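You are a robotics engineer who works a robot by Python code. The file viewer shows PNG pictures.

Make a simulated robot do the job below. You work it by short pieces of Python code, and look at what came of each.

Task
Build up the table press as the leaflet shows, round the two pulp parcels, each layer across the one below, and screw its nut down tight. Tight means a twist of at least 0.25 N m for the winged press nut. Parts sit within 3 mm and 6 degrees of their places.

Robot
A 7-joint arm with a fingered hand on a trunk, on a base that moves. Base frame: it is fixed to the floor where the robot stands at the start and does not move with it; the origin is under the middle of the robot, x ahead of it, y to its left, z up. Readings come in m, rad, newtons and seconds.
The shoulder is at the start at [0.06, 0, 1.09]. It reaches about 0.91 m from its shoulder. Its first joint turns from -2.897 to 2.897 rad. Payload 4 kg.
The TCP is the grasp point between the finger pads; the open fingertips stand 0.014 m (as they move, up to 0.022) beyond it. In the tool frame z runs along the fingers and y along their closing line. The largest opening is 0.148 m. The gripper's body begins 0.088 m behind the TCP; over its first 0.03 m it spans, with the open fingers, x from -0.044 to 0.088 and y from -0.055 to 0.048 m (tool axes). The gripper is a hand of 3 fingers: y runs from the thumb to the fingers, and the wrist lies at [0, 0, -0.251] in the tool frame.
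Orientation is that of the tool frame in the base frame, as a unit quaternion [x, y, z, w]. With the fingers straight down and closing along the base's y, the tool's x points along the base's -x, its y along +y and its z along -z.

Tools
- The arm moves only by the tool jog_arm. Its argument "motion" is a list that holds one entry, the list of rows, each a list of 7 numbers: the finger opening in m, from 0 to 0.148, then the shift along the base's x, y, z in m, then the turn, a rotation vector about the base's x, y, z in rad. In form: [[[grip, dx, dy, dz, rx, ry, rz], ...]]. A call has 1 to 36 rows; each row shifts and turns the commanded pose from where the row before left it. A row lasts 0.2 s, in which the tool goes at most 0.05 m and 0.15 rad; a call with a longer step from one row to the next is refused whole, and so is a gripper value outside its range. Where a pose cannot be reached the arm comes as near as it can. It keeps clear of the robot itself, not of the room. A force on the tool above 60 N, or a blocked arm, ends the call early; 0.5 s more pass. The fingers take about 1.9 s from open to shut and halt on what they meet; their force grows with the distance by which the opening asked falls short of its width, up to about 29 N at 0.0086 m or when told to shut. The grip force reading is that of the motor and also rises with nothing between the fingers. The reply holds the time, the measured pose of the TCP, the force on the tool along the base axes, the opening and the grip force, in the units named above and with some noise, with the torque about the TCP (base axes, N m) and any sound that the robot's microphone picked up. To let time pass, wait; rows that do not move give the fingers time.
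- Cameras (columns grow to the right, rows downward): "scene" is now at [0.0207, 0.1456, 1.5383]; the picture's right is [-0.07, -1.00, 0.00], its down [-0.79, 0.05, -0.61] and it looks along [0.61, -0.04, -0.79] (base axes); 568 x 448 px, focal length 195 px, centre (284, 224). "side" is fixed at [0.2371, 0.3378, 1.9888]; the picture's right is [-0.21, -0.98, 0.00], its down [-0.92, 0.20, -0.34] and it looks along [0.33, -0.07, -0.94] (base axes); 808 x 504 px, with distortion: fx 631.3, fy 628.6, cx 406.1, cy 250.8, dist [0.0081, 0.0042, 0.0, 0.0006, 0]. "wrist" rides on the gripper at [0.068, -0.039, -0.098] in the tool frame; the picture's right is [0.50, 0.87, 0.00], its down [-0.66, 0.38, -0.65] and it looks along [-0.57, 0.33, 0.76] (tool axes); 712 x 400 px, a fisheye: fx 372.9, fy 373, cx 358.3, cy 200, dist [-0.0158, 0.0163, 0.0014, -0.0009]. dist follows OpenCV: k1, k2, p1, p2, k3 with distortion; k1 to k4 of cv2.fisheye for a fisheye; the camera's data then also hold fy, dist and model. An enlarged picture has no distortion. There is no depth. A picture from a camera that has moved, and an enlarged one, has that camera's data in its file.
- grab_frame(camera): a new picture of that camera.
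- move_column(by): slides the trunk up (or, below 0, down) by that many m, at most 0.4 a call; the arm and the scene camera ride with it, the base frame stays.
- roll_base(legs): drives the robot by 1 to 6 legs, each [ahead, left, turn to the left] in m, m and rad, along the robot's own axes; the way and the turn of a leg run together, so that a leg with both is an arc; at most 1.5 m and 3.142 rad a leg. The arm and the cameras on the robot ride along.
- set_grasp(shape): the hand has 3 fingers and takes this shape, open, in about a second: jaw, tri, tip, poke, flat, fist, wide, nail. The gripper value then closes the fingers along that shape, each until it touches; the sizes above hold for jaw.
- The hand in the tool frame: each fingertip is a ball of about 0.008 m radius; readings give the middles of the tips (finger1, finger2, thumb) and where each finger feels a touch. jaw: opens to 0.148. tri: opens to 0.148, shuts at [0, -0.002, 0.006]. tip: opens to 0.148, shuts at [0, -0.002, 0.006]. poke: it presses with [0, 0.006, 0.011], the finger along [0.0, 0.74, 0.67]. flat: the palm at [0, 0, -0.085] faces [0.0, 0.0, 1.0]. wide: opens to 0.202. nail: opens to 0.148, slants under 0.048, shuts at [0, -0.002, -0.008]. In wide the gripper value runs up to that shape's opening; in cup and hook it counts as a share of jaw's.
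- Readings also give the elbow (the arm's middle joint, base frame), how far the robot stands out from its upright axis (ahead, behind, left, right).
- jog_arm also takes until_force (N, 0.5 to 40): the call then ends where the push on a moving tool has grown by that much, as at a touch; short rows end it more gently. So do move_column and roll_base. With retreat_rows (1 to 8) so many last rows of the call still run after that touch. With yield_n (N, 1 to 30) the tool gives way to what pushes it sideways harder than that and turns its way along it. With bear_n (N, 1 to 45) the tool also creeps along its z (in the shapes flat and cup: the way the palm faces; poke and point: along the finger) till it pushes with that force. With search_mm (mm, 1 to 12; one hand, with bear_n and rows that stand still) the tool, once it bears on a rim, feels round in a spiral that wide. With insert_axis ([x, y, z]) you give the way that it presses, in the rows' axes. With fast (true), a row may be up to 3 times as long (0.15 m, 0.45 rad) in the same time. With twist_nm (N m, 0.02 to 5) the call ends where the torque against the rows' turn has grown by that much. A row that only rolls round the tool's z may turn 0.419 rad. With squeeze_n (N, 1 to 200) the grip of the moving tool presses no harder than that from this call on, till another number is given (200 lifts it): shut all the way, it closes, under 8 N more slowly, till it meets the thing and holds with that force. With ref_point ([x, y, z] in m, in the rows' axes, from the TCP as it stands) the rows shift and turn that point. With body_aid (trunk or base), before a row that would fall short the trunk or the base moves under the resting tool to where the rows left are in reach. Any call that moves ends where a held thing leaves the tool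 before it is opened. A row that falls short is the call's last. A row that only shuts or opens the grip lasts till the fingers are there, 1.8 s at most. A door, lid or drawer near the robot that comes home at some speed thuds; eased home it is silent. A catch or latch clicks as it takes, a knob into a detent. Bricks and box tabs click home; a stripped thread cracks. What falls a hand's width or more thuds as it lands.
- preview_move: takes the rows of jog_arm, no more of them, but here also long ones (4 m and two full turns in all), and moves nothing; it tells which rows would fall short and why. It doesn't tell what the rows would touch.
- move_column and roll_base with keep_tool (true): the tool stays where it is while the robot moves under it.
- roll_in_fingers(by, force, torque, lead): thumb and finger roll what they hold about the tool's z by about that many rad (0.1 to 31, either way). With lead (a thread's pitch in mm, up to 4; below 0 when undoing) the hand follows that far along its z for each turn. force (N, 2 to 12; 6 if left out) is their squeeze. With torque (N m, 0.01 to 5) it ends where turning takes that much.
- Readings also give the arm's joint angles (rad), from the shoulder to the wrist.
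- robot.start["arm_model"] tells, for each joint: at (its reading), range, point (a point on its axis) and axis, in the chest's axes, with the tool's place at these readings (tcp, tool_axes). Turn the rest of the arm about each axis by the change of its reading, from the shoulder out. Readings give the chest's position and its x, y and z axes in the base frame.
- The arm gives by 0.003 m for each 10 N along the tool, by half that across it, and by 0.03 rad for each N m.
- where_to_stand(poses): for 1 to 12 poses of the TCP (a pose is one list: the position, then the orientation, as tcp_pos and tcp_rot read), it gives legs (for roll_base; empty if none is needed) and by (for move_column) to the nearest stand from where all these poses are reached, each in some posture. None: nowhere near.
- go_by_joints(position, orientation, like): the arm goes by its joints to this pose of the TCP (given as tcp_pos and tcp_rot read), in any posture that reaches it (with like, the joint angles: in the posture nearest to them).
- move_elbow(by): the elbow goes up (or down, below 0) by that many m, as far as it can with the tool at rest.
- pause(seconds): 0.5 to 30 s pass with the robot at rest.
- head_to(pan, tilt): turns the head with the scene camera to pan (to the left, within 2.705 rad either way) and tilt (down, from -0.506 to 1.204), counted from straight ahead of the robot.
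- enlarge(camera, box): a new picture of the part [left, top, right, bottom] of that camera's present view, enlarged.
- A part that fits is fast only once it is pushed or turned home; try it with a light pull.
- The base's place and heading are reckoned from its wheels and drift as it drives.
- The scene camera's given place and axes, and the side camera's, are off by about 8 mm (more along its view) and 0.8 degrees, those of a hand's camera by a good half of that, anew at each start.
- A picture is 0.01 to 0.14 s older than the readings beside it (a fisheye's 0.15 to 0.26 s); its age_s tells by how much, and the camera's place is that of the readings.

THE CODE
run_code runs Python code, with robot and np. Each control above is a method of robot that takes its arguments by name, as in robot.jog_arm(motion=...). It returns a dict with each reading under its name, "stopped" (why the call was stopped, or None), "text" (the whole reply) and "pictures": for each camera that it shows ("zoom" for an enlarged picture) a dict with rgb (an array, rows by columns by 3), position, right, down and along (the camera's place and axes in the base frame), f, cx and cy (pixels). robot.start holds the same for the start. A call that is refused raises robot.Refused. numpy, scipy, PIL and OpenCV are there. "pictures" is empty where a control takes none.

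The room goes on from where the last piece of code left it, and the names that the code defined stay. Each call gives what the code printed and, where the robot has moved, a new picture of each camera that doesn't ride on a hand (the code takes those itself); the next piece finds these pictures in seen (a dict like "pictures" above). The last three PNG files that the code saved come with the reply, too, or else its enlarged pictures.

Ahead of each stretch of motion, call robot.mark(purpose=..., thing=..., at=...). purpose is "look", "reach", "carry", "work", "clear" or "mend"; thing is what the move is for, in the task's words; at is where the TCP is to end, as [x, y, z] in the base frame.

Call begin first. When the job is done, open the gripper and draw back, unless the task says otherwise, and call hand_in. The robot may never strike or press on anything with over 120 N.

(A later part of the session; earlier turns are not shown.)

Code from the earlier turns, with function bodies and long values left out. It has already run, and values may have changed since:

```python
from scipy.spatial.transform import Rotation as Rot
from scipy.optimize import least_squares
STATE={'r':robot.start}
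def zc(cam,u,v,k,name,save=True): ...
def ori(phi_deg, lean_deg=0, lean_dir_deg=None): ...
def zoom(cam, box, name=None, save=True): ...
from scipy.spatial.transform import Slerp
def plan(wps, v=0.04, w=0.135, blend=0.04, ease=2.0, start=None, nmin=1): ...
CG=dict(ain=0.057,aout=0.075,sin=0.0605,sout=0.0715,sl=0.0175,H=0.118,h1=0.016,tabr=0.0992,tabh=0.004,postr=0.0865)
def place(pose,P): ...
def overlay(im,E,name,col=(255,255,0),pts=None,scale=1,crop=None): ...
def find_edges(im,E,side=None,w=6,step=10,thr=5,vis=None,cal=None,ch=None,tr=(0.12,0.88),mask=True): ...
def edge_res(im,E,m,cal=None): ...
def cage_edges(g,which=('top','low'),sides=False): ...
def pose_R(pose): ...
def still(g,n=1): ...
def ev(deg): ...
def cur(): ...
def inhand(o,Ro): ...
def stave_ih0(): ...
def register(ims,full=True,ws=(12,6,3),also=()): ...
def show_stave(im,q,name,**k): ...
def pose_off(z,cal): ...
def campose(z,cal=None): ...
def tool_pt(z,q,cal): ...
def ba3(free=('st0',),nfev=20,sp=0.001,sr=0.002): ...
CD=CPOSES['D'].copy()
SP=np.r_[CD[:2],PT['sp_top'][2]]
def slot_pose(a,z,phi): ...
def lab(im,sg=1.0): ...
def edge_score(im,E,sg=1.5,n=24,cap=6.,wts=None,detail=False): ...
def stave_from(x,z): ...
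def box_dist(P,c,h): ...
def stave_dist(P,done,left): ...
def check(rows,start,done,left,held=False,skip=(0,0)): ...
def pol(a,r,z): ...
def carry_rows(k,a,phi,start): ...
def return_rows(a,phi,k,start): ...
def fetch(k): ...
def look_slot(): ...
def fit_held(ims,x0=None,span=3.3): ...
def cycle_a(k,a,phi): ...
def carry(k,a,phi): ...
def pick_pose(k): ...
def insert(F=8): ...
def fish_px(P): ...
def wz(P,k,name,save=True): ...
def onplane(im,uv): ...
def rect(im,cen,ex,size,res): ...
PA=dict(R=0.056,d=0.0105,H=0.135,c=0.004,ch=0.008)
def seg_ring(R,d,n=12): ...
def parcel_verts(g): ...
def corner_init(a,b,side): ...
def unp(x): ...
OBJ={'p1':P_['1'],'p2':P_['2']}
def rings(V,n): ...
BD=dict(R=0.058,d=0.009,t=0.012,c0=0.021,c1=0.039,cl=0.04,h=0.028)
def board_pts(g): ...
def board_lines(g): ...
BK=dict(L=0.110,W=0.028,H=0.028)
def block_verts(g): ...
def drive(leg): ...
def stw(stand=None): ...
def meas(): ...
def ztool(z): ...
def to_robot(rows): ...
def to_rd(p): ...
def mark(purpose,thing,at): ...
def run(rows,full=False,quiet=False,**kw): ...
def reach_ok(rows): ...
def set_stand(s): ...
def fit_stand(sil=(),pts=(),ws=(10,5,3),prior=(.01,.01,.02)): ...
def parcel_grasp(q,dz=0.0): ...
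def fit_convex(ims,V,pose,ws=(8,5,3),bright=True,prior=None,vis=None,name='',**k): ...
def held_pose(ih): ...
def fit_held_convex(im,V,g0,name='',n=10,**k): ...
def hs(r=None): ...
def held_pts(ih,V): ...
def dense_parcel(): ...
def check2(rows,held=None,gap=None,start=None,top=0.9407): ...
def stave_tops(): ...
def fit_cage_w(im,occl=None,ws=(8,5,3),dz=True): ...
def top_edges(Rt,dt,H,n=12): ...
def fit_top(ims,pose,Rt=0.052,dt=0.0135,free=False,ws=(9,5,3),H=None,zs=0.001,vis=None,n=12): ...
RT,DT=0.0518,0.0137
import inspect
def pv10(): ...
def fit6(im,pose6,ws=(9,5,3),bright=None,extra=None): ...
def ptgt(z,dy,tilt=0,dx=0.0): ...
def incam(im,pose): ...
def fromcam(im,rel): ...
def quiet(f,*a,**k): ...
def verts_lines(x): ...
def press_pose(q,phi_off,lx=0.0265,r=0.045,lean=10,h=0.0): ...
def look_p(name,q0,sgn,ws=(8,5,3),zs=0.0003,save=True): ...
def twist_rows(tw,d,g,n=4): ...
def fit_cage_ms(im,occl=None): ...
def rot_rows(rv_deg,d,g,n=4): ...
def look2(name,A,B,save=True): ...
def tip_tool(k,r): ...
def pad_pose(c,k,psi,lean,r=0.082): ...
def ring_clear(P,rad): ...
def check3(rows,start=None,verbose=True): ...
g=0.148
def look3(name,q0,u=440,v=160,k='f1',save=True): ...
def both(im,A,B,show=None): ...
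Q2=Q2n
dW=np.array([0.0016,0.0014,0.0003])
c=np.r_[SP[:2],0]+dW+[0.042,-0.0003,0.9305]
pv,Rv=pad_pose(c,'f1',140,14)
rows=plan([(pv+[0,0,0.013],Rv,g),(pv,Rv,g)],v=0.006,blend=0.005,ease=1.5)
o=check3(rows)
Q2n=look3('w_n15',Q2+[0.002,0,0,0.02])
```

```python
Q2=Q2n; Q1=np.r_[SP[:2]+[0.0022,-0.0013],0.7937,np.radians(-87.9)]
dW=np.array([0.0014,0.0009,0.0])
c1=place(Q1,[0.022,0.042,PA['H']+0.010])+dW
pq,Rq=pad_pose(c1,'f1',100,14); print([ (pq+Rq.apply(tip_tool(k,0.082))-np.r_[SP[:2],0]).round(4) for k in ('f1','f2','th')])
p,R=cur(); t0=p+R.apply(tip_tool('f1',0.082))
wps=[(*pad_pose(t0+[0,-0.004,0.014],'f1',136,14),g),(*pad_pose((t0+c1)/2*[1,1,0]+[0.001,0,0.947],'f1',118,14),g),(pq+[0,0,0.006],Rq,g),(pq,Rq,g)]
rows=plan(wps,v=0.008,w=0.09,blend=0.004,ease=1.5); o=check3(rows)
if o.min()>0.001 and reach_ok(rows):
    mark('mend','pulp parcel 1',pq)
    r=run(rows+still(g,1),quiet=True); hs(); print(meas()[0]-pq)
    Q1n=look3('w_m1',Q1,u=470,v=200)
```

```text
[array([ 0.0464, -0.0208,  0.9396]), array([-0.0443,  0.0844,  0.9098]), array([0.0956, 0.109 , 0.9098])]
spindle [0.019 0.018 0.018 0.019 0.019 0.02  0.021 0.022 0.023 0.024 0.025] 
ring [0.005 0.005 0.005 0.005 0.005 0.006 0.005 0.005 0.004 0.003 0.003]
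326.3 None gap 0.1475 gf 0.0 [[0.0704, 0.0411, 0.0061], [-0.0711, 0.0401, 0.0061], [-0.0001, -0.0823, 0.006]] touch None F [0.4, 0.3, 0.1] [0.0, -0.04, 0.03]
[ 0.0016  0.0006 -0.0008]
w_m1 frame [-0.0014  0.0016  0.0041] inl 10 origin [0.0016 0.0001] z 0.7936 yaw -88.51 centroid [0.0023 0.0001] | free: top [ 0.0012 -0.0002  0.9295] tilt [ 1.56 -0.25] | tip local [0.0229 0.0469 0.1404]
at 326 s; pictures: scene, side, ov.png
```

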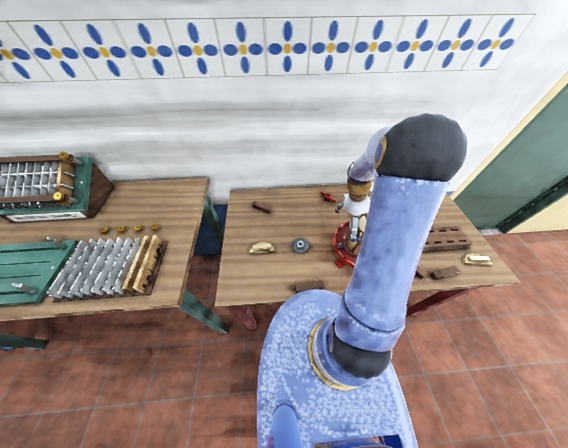

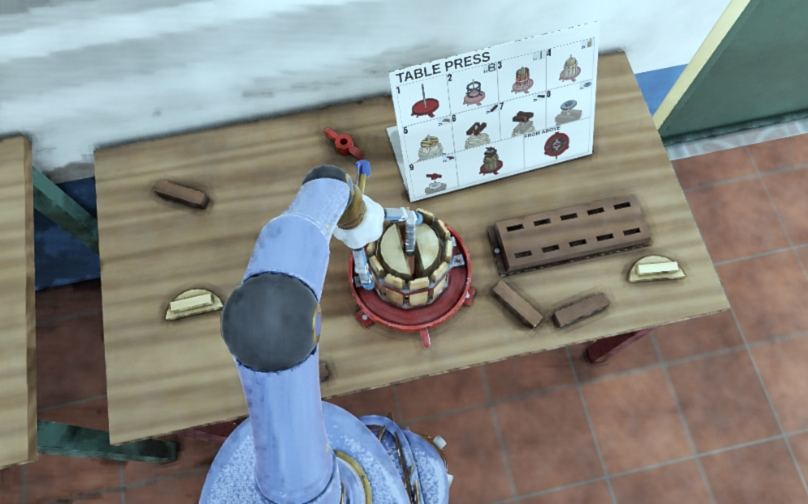

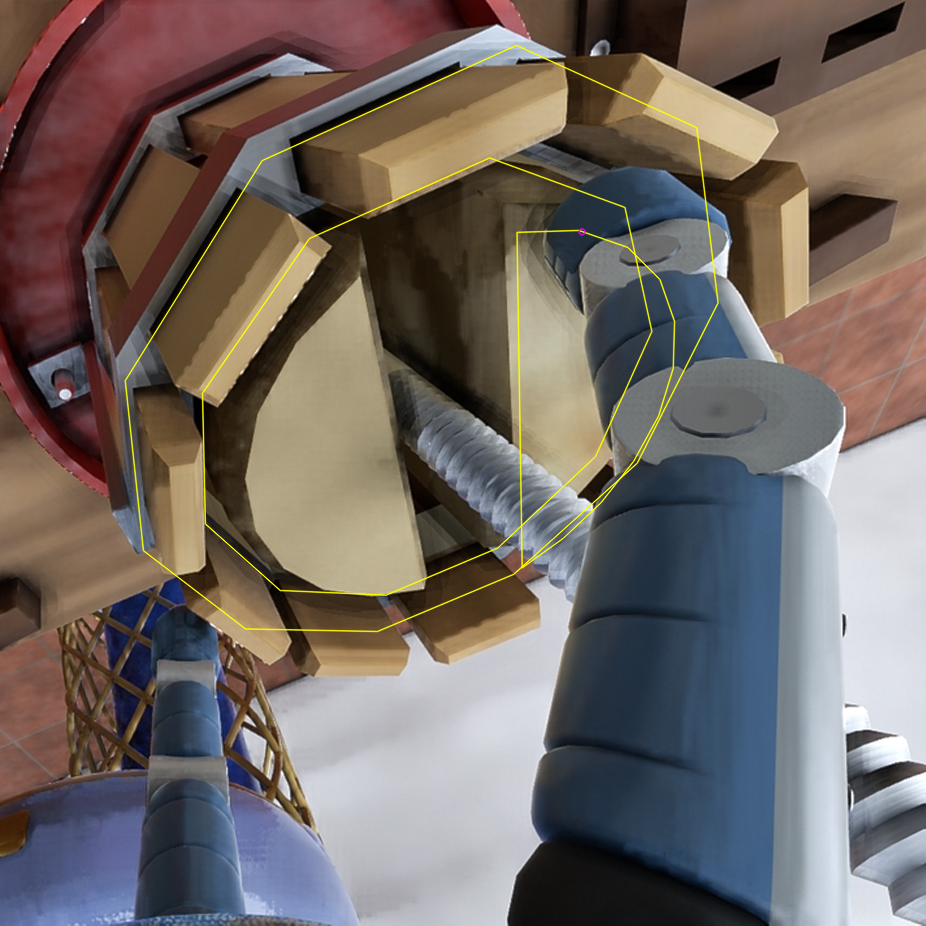

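```python
def side_both(name,A,B,show='ov2.png'):
    zc('side',411,250,8,name,save=False); return both(name,A,B,show)
Q1s,Q2s=side_both('s_m1',Q1,Q2)
best=None
for dx in (0,0.002,0.004,0.006):
  for dy in (0,0.002,0.004):
    q=quiet(fit_top,['w_m1'],Q2+[dx,dy,0,0],RT,DT,n=10,ws=(8,5,3),zs=0.0003)[:4]; E,S_=top_edges(RT,DT,PA['H'],10)
    m=find_edges('w_m1',place(q,E),pose_R(q).apply(S_),w=3,step=6,thr=1.5); sc=(np.abs(edge_res('w_m1',place(q,E),m))<0.7).sum()
    if best is None or sc>best[0]: best=(sc,q)
d=best[1]-Q2; print(best[0],d); d[3]=0
q=fit_top(['w_m1'],Q1+d,RT,DT,n=10,ws=(8,5,3),zs=0.0003)[:4]; pm,Rm=meas(); t1=pm+Rm.apply(STATE['r']['fingertips'][0]); print('tip local',pose_R(q).inv().apply(t1-q[:3]))
overlay('w_m1',list(place(q,E))+list(place(best[1],E))+list(place(CD+d,cage_edges(CG)))[:20],'ov.png',pts=np.array([t1]),scale=1.3)
```

```text
s_m1 frame [ 0.0011  0.0012 -0.0026] p1 origin [ 0.0026 -0.001 ] yaw -87.8 centroid [ 0.0037 -0.001 ]
s_m1 frame [ 0.0011  0.0012 -0.0026] p2 origin [0.0016 0.0006] yaw 92.04 centroid [0.0006 0.0006]
42 [0.003  0.0016 0.0001 0.0321]
['w_m1'] [0.631  0.2503 0.7928] yaw -88.3 Rt,dt [0.0518 0.0137] n [39] med 0.26
tip local [0.0217 0.0434 0.1452]
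at 326 s; pictures: ov2.png, ov.png
```

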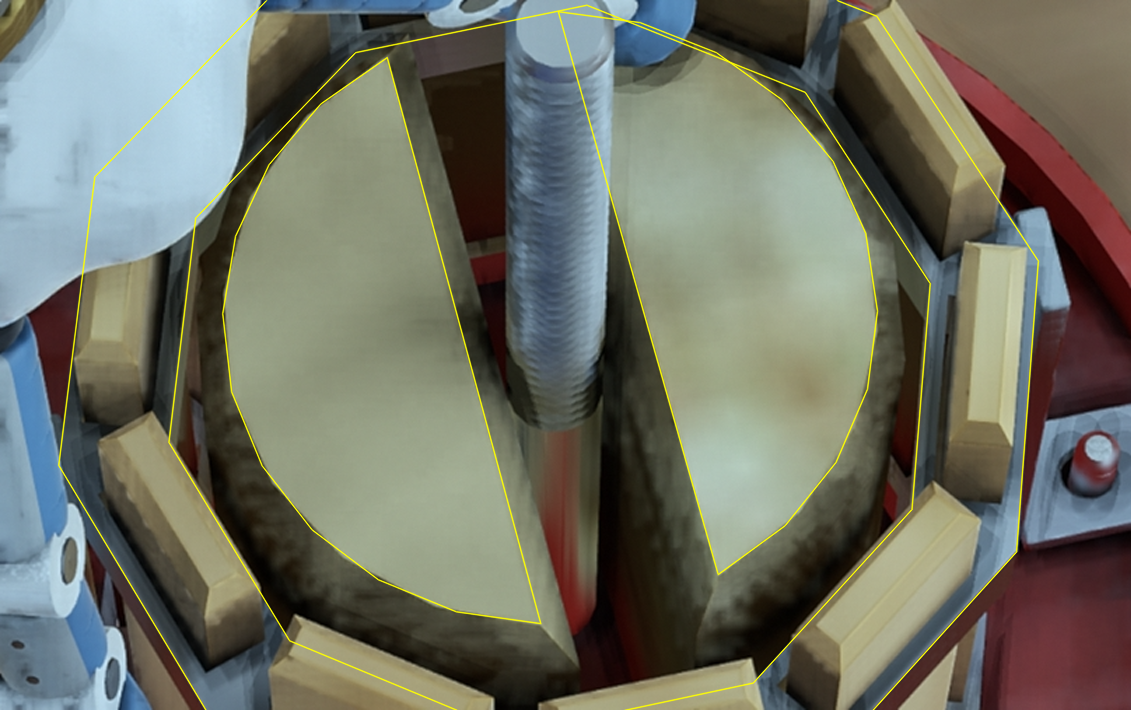

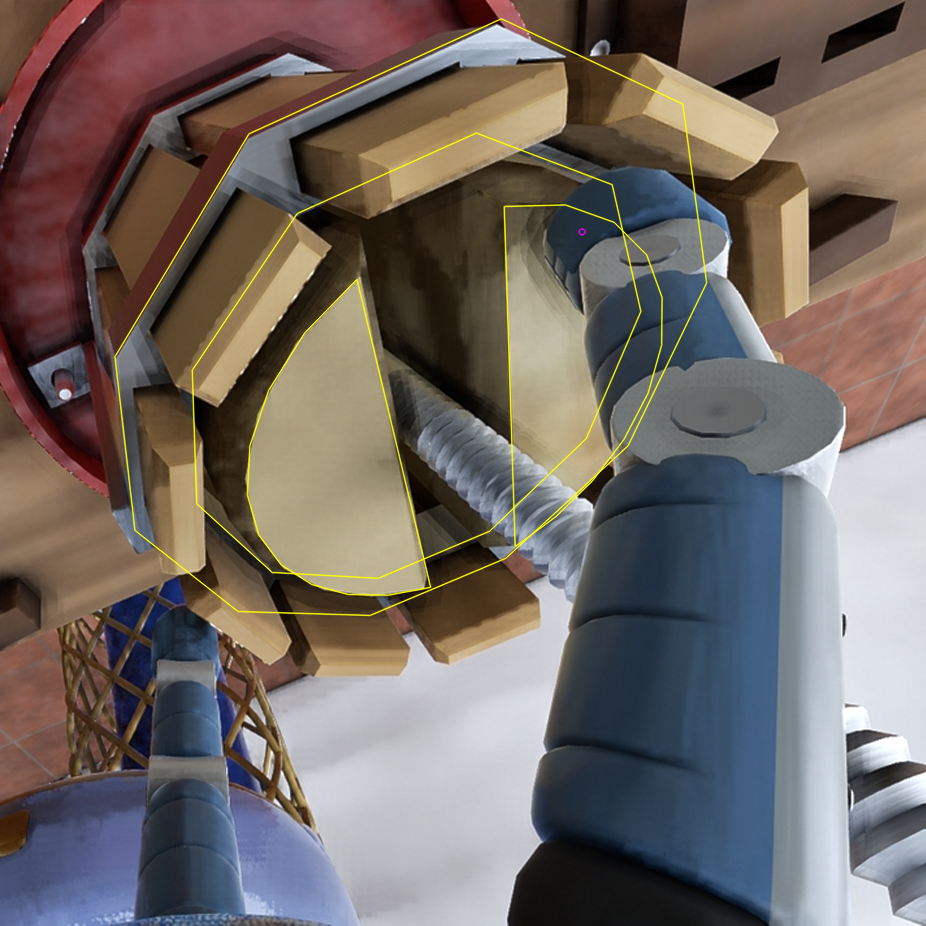

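```python
ref1=quiet(fit_top,['s_m1'],Q1s+[0.0011,0.0012,-0.0026,0],RT,DT,n=10,ws=(7,4,3),zs=1e-5)[:4]
def p1_side(name,q0):
    zc('side',411,250,8,name,save=False); best=None; E,S_=top_edges(RT,DT,PA['H'],10)
    for dx in (0,-0.0015,-0.003,-0.0045):
        q=quiet(fit_top,[name],q0+[dx,0,0,0],RT,DT,n=10,ws=(8,5,3),zs=1e-5)[:4]
        m=find_edges(name,place(q,E),pose_R(q).apply(S_),w=3,step=6,thr=1.5); sc=(np.abs(edge_res(name,place(q,E),m))<0.7).sum()
        if best is None or sc>best[0]: best=(sc,q)
    q=best[1]; print('p1 moved',q[:2]-ref1[:2],'yaw',np.degrees(q[3]).round(2),'inl',best[0]); overlay(name,list(place(q,E)),'ov.png'); return q
r=run([[g,0,0,-0.0022,0,0,0]]*2+[[g,-0.0005,0.0003,-0.0014,0,0,0]]*4+[[g,-0.0007,0,0,0,0,0]]*3+still(g,2),quiet=True); hs(); print(meas()[0]-pq)
q=p1_side('s_m2',ref1)
```

```text
329.0 None gap 0.1475 gf 0.1 [[0.073, 0.0402, 0.0055], [-0.0711, 0.0401, 0.0061], [-0.0001, -0.0823, 0.006]] touch [[0.0708, 0.0402, 0.0111], None, None] F [0.57, -0.18, 5.53] [-0.48, -0.07, 0.08]
[-0.0019  0.0014 -0.0075]
p1 moved [-0.  0.] yaw -87.91 inl 48
at 329 s; pictures: scene, side, ov.png
```

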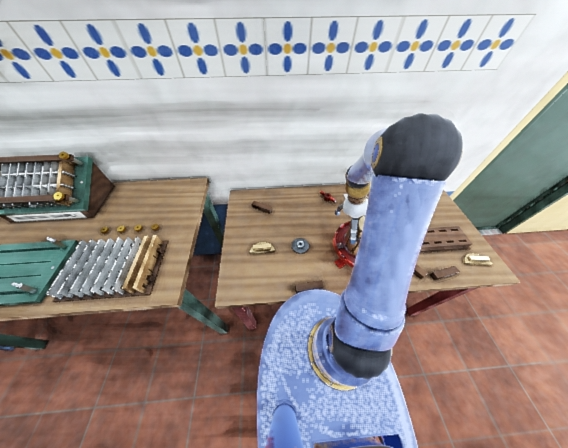

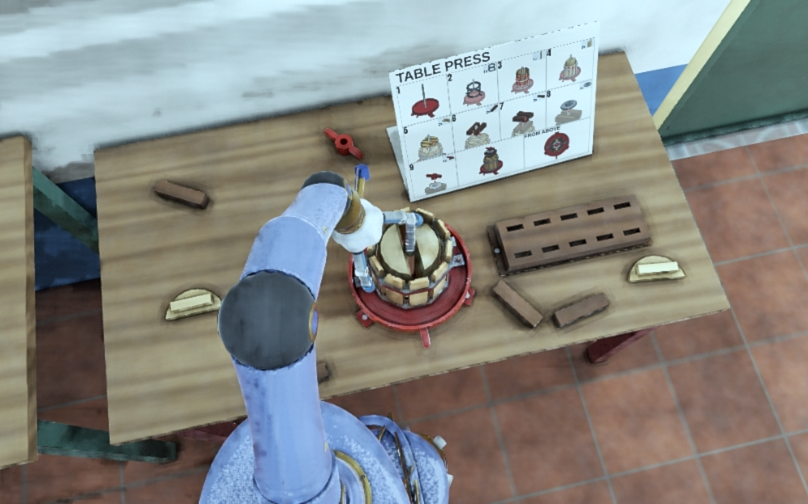

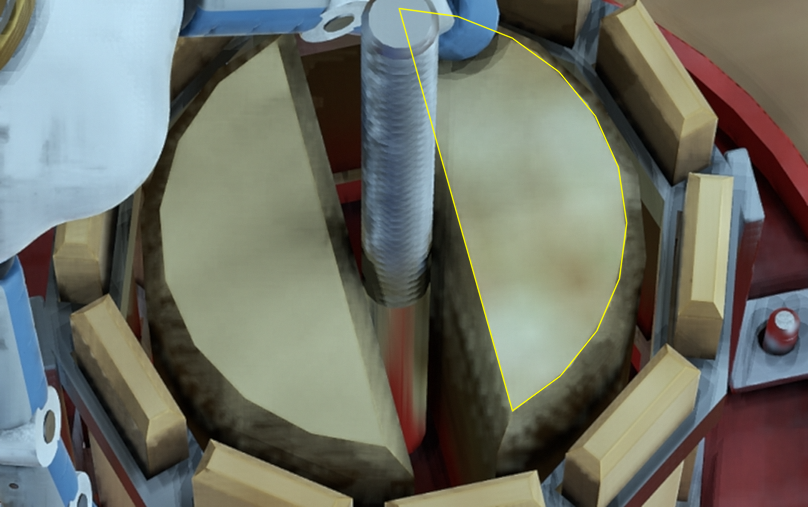

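```python
r=run([[g,-0.001,0,-0.0002,0,0,0]]*4+still(g,3),quiet=True); hs(); print(meas()[0]-pq)
q=p1_side('s_m3',q)
```

```text
330.8 None gap 0.1475 gf 0.0 [[0.0724, 0.0399, 0.0064], [-0.0711, 0.0401, 0.0061], [-0.0001, -0.0823, 0.006]] touch [[0.0703, 0.039, 0.0111], None, None] F [4.3, -0.85, 6.9] [-0.58, -0.09, 0.36]
[-0.0044  0.0008 -0.007 ]
p1 moved [-0.0004  0.0013] yaw -87.86 inl 52
at 331 s; pictures: scene, side, ov.png
```

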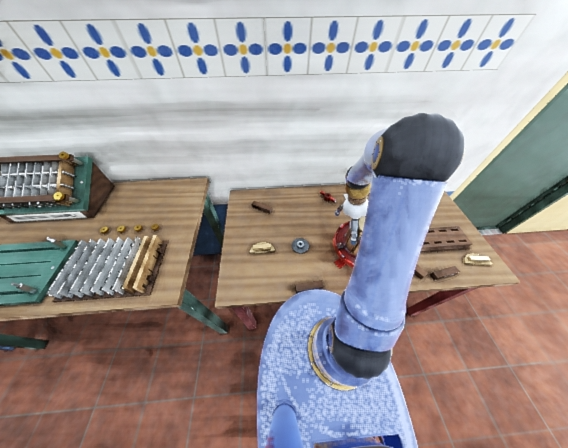

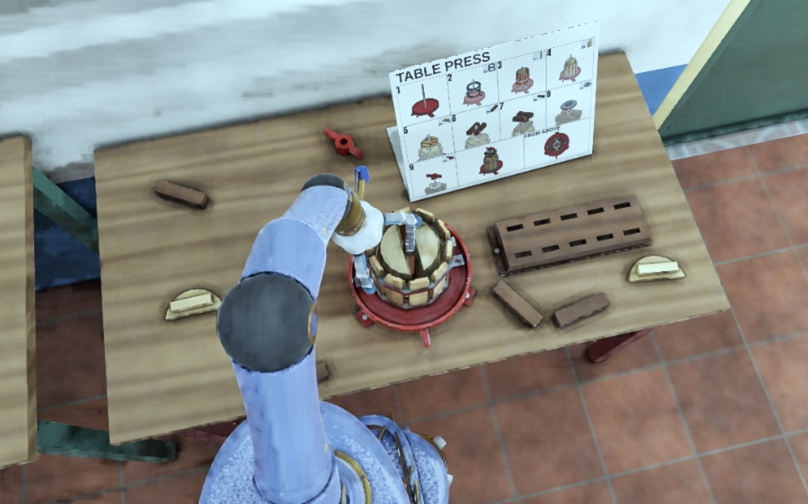

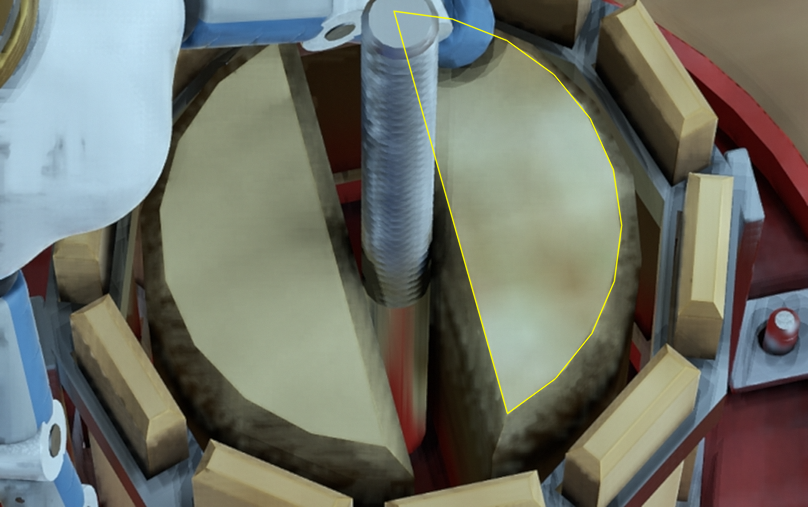

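```python
r=run([[g,-0.0007,-0.0002,0,0,0,0]]*3+still(g,3),quiet=True); hs(); print(meas()[0]-pq)
q=p1_side('s_m4',q)
```

```text
332.1 None gap 0.1475 gf 0.1 [[0.0712, 0.041, 0.0054], [-0.0711, 0.0401, 0.0061], [-0.0001, -0.0823, 0.006]] touch [[0.0697, 0.0417, 0.0111], None, None] F [4.81, -0.07, 7.52] [-0.59, -0.07, 0.4]
[-0.0081 -0.0002 -0.0067]
p1 moved [-0.0039  0.0007] yaw -87.19 inl 50
at 332 s; pictures: scene, side, ov.png
```

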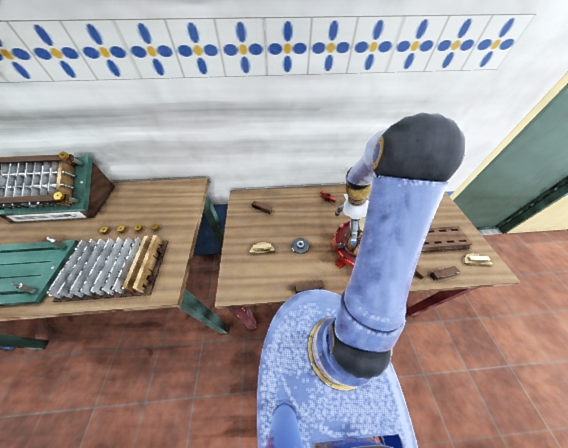

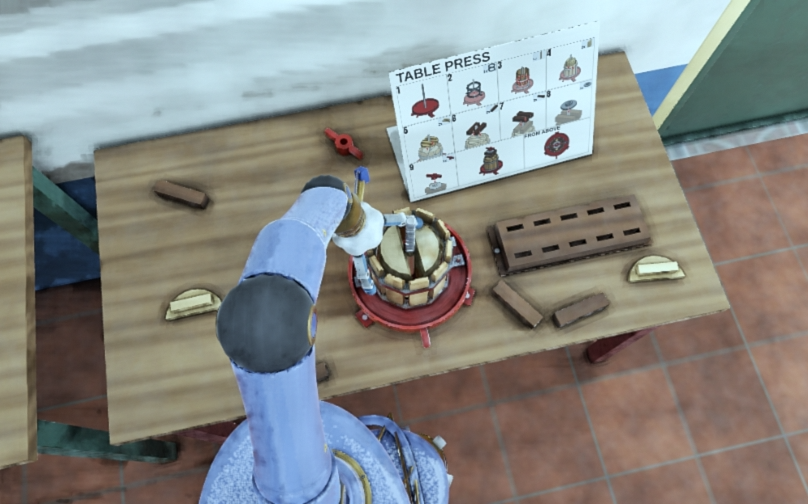

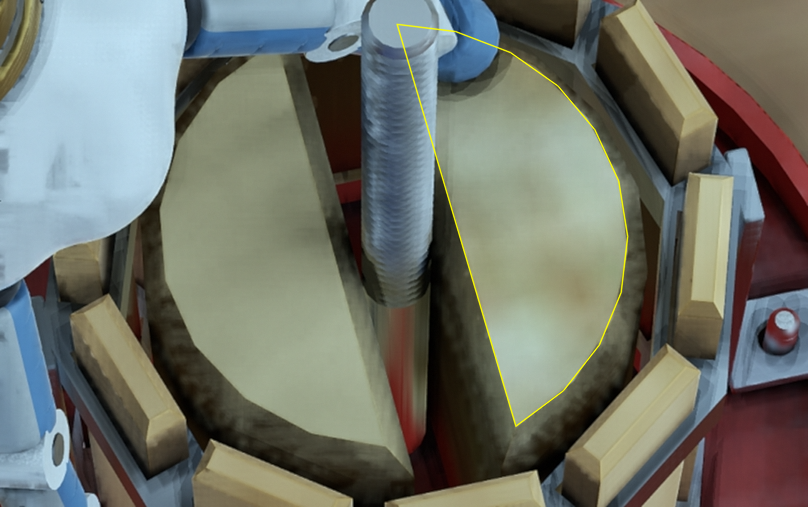

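```python
r=run([[g,0.003,-0.0005,0,0,0,0],[g,0.0025,-0.001,0.002,0,0,0],[g,0.001,-0.001,0.003,0,0,0],[g,0,-0.0005,0.004,0,0,0],[g,-0.001,0,0.006,0,0,0],[g,-0.001,0.002,0.008,0,0,0]]+still(g,1),quiet=True); hs(); print(meas()[0]-pq)
q=p1_side('s_m5',q+[0.0015,0,0,0])
Q1s,Q2s=both('s_m5',q-[0.0011,0.0012,0,0],Q2s,'ov2.png')
```

```text
333.8 None gap 0.1473 gf 0.0 [[0.0704, 0.0404, 0.0073], [-0.0711, 0.0401, 0.0061], [-0.0001, -0.0823, 0.006]] touch None F [-0.6, 1.1, -0.2] [-0.01, -0.03, 0.0]
[-0.0057  0.0011  0.0127]
p1 moved [-0.0038  0.0006] yaw -87.23 inl 50
s_m5 frame [ 0.0008  0.0013 -0.0013] p1 origin [-0.0014 -0.0003] yaw -87.15 centroid [ 0.     -0.0003]
s_m5 frame [ 0.0008  0.0013 -0.0013] p2 origin [0.0014 0.0006] yaw 92.04 centroid [0.0004 0.0006]
at 334 s; pictures: scene, side, ov.png, ov2.png
```

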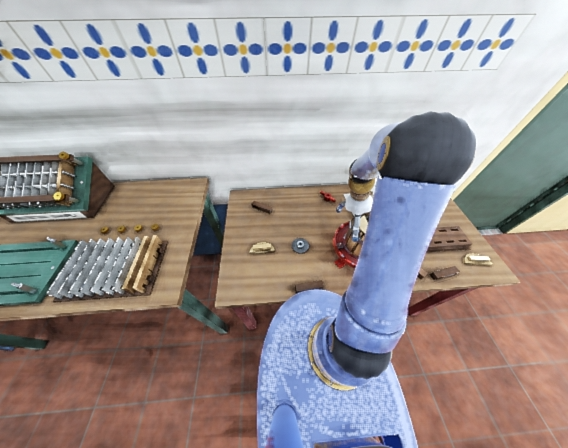

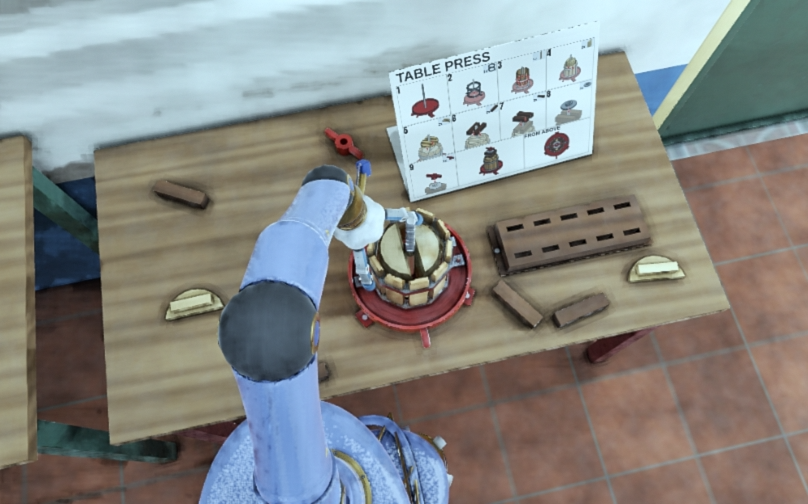

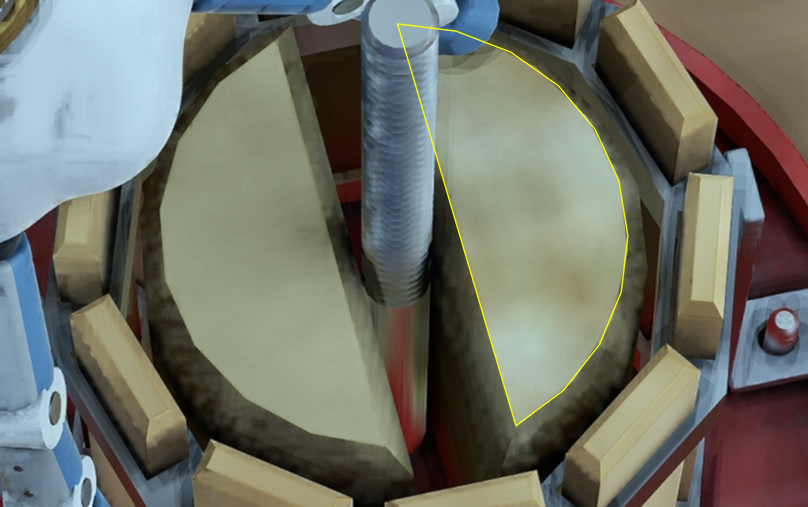

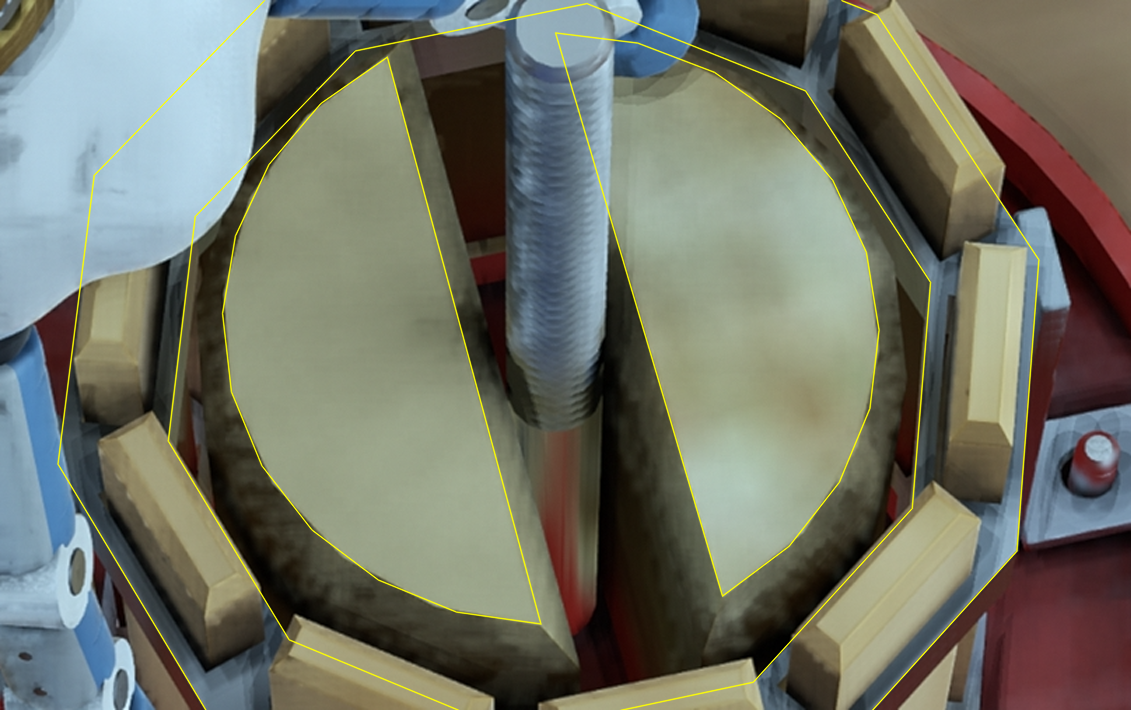

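```python
STATE['est']=meas()
print(BD,BK)
zc('side',495,112,3.6,'leaf')
def board_grasp(q,zt=0.0235,r=0.018):
    a=np.degrees(q[3]); xc=(BD['c0']+BD['c1'])/2
    return place(q,[xc-r/4,0,zt+0.0057]),a+180
pg,ph=board_grasp(OBJ['b1']); print(pg,ph)
p,R=cur(); print(p,np.degrees(np.arctan2(*R.apply([0,1,0])[[1,0]])))
for phs in ([-160,-179.1],[-40,60,180.9]):
    rows=[];p0,R0_=cur(); pts_=[p0+(pg+[0,0,0.05]-p0)*(i+1)/len(phs)+[0,0,0.05*(i<len(phs)-1)] for i in range(len(phs))]+[pg]
    for pp_,f in zip(pts_,phs+[phs[-1]]):
        Rn=ori(f); rows.append([0.05,*map(float,pp_-p0),*map(float,(Rn*R0_.inv()).as_rotvec())]); p0,R0_=pp_,Rn
    print(phs,robot.preview_move(motion=[to_robot(rows)])['text'])
zc('side',195,305,8,'s_b1')
```

```text
{'R': 0.05764785328985082, 'd': 0.009, 't': 0.012318898066293967, 'c0': 0.018723834223603218, 'c1': 0.03607042823233327, 'cl': 0.039811169657109395, 'h': 0.026578330540408816} {'L': 0.11, 'W': 0.028, 'H': 0.028}
[0.6609 0.6904 0.7715] 180.92994203727406
[0.6541 0.3098 0.938 ] -140.63598718936004
[-160, -179.1] every row is in reach
fingertips at the last pose, as now bent (base frame): [[0.62, 0.614, 0.764], [0.617, 0.755, 0.765], [0.741, 0.686, 0.764]]
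[-40, 60, 180.9] every row is in reach
fingertips at the last pose, as now bent (base frame): [[0.62, 0.614, 0.764], [0.617, 0.755, 0.765], [0.741, 0.686, 0.765]]
at 334 s; pictures: scene, side, leaf.png, s_b1.png
```

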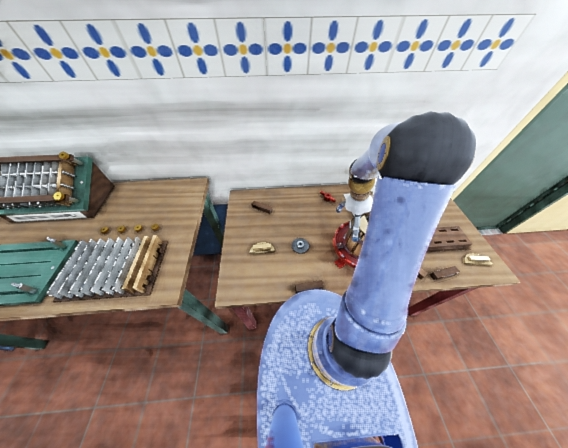

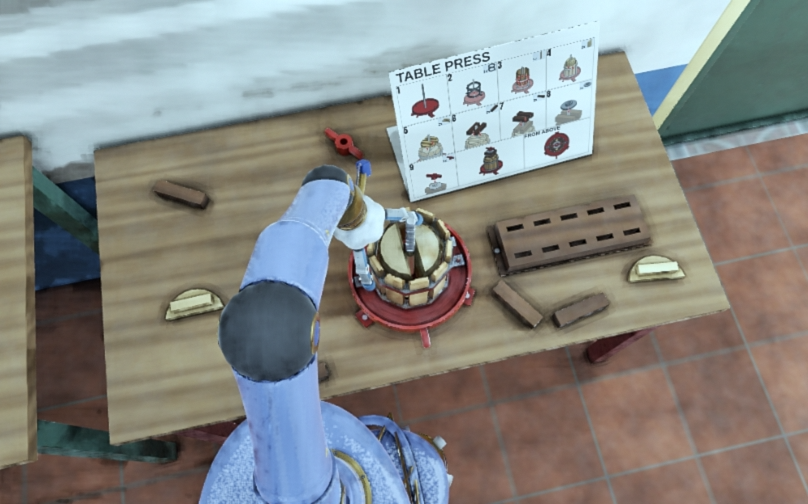

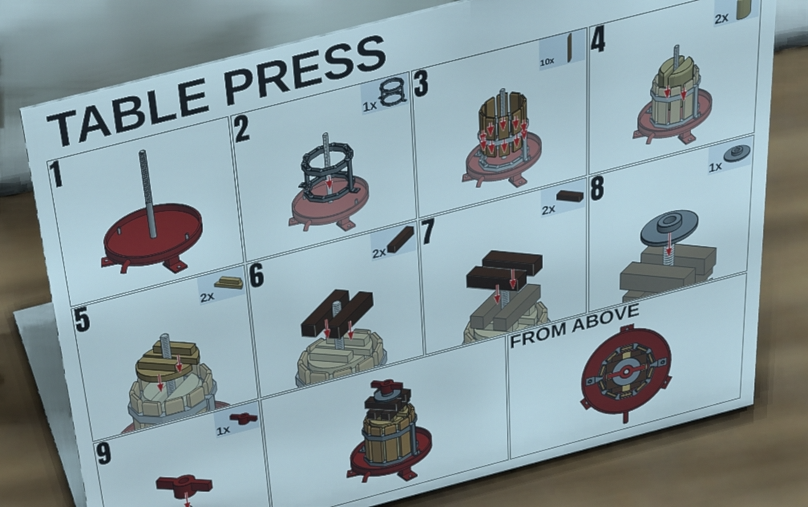

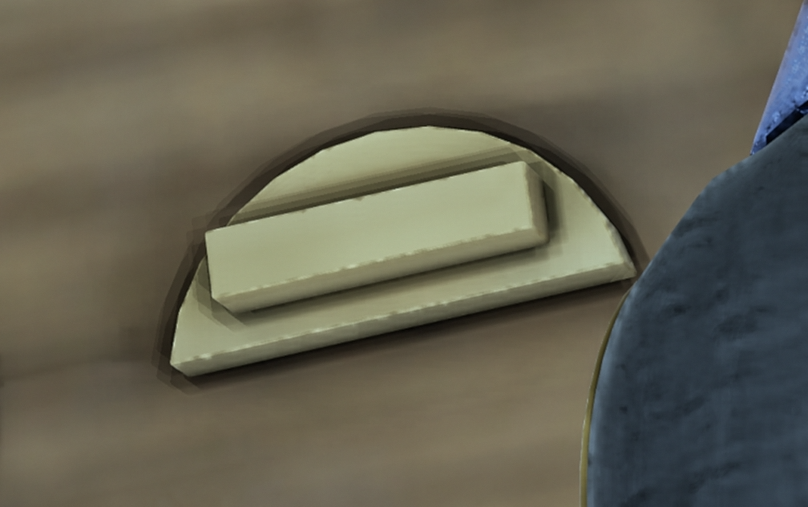

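```python
print(robot.start['arm_model']); print(STATE['r']['text'])
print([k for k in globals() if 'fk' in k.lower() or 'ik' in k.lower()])
```

```text
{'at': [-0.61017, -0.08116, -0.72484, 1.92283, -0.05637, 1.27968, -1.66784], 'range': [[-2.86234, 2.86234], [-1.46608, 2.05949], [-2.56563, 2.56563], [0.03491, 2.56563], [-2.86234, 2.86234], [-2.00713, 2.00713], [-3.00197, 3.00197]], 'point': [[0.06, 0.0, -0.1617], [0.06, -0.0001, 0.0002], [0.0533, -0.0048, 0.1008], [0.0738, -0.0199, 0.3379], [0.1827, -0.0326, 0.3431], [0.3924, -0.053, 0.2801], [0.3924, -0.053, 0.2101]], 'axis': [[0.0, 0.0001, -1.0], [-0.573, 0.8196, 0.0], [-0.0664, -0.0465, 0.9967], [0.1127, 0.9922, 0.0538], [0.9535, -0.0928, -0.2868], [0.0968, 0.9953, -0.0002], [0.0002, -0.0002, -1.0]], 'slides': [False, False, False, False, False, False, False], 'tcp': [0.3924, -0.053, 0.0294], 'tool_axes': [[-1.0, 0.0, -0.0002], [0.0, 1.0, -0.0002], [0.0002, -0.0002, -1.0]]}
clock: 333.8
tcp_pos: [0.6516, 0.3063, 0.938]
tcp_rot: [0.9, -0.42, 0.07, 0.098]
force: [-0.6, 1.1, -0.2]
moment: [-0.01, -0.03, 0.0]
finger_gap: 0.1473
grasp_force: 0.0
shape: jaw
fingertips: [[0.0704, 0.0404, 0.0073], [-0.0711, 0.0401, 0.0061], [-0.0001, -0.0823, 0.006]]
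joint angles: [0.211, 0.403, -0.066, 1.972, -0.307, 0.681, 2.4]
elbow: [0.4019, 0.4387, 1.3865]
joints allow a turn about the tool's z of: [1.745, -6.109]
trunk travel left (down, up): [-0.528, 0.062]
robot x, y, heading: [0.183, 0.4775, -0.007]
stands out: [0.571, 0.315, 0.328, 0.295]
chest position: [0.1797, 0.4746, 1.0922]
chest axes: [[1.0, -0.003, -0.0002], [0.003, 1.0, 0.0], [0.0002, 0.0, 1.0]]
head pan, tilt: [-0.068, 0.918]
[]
at 334 s; pictures: none, as the robot has not moved
```

```python
AM=robot.start['arm_model']; AT=np.array(AM['at']); RG=np.array(AM['range']); APT=np.array(AM['point']); AAX=np.array(AM['axis']); AAX/=np.linalg.norm(AAX,axis=1)[:,None]
def fk(q):
    R=np.eye(3); t=np.zeros(3); J=[]
    for i in range(7):
        J.append(R@APT[i]+t); Ri=Rot.from_rotvec(AAX[i]*(q[i]-AT[i])).as_matrix(); t=t+R@(APT[i]-Ri@APT[i]); R=R@Ri
    return R@np.array(AM['tcp'])+t, Rot.from_matrix(R@np.array(AM['tool_axes']).T), np.array(J)
ch=np.array(STATE['r']['chest position']); q0=np.array(STATE['r']['joint angles']); f=fk(q0); print(f[0]+ch,f[1].as_quat(),f[2][3]+ch)
def ik(p,R,q0,ch,w=0.01,marg=0.03):
    def res(q):
        a,b,_=fk(q); return np.r_[(a+ch-p)*10,(b*R.inv()).as_rotvec()*3,(q-q0)*w]
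    s=least_squares(res,np.clip(q0,RG[:,0]+marg+1e-3,RG[:,1]-marg-1e-3),bounds=(RG[:,0]+marg,RG[:,1]-marg)); return s.x,np.linalg.norm(s.fun[:6])
q=q0.copy(); p0,R0_=cur()
for u in np.linspace(0,1,6)[1:]:
    q,e=ik(p0+(pg-p0)*u-[0.0026,0.0035,0],ori(-140-39*u),q,ch); print(q.round(2),round(e,4),'elbow',(fk(q)[2][3]+ch).round(3),'wrist',(fk(q)[2][5]+ch).round(3))
```

```text
[0.6525 0.3058 0.937 ] [ 0.9004 -0.4177  0.0709  0.0983] [0.401  0.4376 1.3877]
[ 0.27  0.47  0.06  1.96 -0.04  0.71  2.4 ] 0.0 elbow [0.418 0.427 1.376] wrist [0.653 0.382 1.155]
[ 0.06  0.52  0.03  2.01 -0.03  0.61  2.7 ] 0.0 elbow [0.439 0.463 1.366] wrist [0.654 0.459 1.122]
[-0.16  0.61 -0.02  1.99  0.03  0.54  2.97] 0.0 elbow [0.46  0.51  1.347] wrist [0.656 0.535 1.089]
[-0.56  0.75 -0.3   1.91  0.4   0.54  2.97] 0.0001 elbow [0.461 0.6   1.315] wrist [0.657 0.611 1.055]
[-0.91  0.96 -0.59  1.77  0.82  0.67  2.97] 0.0001 elbow [0.436 0.694 1.26 ] wrist [0.658 0.687 1.022]
at 334 s; pictures: none, as the robot has not moved
```

```python
def board_grasp(q,h=0.030,r=0.018,lean=5):
    a=np.degrees(q[3]); xc=(BD['c0']+BD['c1'])/2; R=ori(a-180,lean,a)
    c=place(q,[xc,0,h-0.0057-0.0004]); return c-R.apply([0,-r/4,0.0057]),R
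pg,Rg=board_grasp(OBJ['b1']); print(pg)
p,R=cur(); sl=Slerp([0,1],Rot.concatenate([R,Rg]))
wps=[(p+[0.002,0.025,0.022],R,0.148),(p+[0.004,0.13,0.022],sl(0.2),0.135),(pg+[0,-0.04,0.085],sl(0.92),0.075),(pg+[0,0,0.045],Rg,0.064)]
rows=plan(wps,v=[0.02,0.035,0.042,0.03],w=0.12,blend=[0.015,0.05,0.025],ease=2); o=check3(rows); print(np.array(rows)[:,0].round(3))
if o.min()>0.002 and reach_ok(rows):
    mark('reach','half board 1',pg)
    r=run(rows+still(0.064,1),quiet=True); hs(); print(meas()[0]-pg,r['joint angles'],r['elbow'])
    zc('wrist',356,130,1.9,'w_b1',save=False)
    overlay('w_b1',[place(OBJ['b1'],x) for x in board_lines(BD)],'ov.png',scale=1.4)
```

```text
[0.6614 0.6904 0.7722]
spindle [0.019 0.021 0.024 0.032 0.055 0.084 0.12  0.158 0.195 0.233 0.269 0.302 0.324 0.34  0.35 ] 
ring [0.012 0.019 0.026 0.024 0.022 0.028 0.054 0.088 0.123 0.158 0.195 0.23  0.252 0.265 0.274]
[0.148 0.148 0.147 0.143 0.139 0.135 0.125 0.115 0.105 0.095 0.085 0.075 0.069 0.065 0.064]
337.4 None gap 0.0592 gf 0.1 [[0.0319, 0.019, 0.0058], [-0.0321, 0.0178, 0.006], [0.0004, -0.0384, 0.0059]] touch None F [0.0, 0.4, 0.1] [-0.03, -0.02, -0.01]
[-0.0009 -0.0014  0.0456] [-0.948, 0.935, -0.702, 1.698, 0.771, 0.908, 3.009] [0.428, 0.6965, 1.2701]
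at 337 s; pictures: scene, side, ov.png
```

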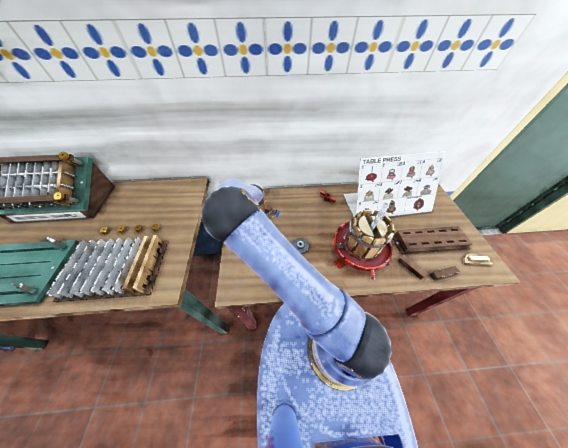

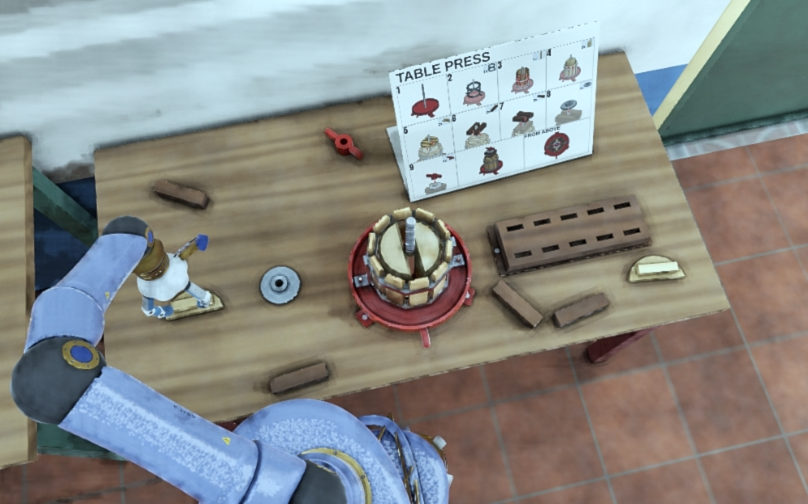

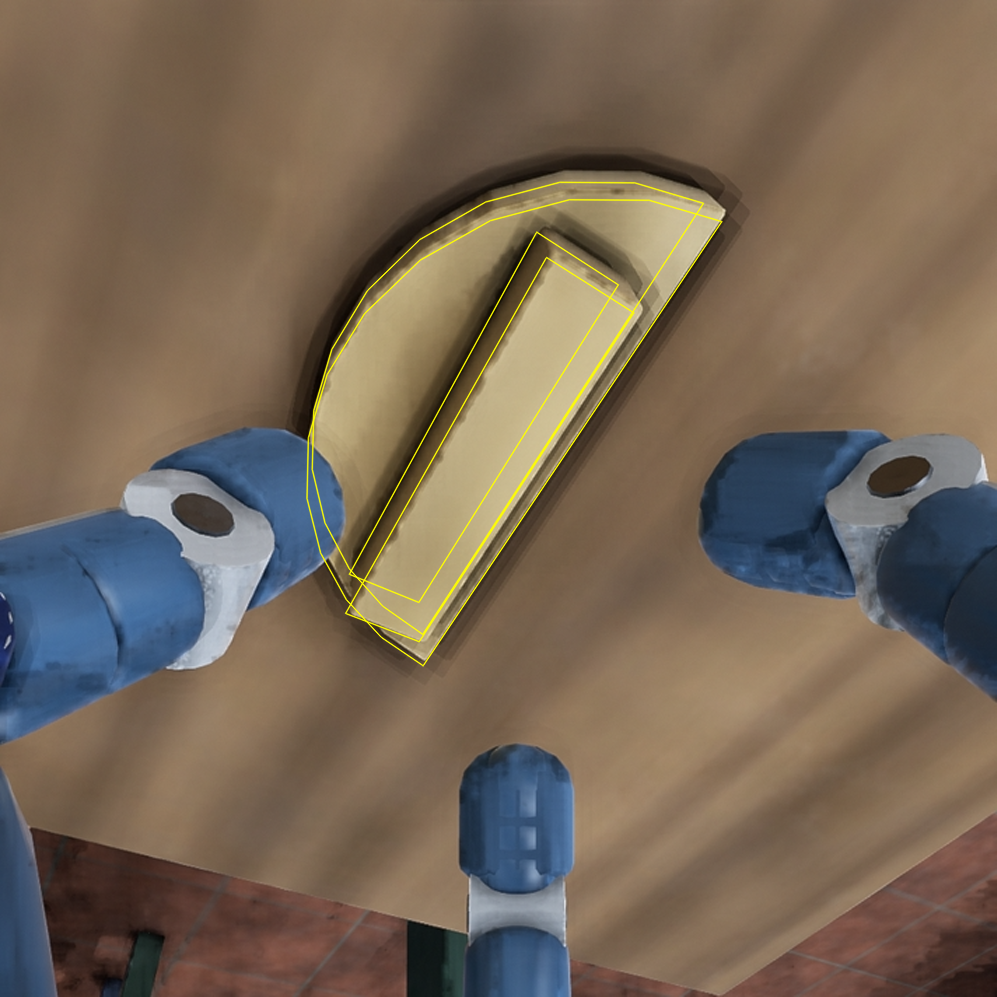

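```python
zoom('wrist',[265,35,465,235],'w_b1z',True)
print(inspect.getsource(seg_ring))
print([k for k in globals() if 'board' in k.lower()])
```

```text
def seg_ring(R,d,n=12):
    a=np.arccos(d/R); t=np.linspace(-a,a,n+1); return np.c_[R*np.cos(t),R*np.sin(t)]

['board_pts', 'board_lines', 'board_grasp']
at 337 s; pictures: w_b1z.png
```

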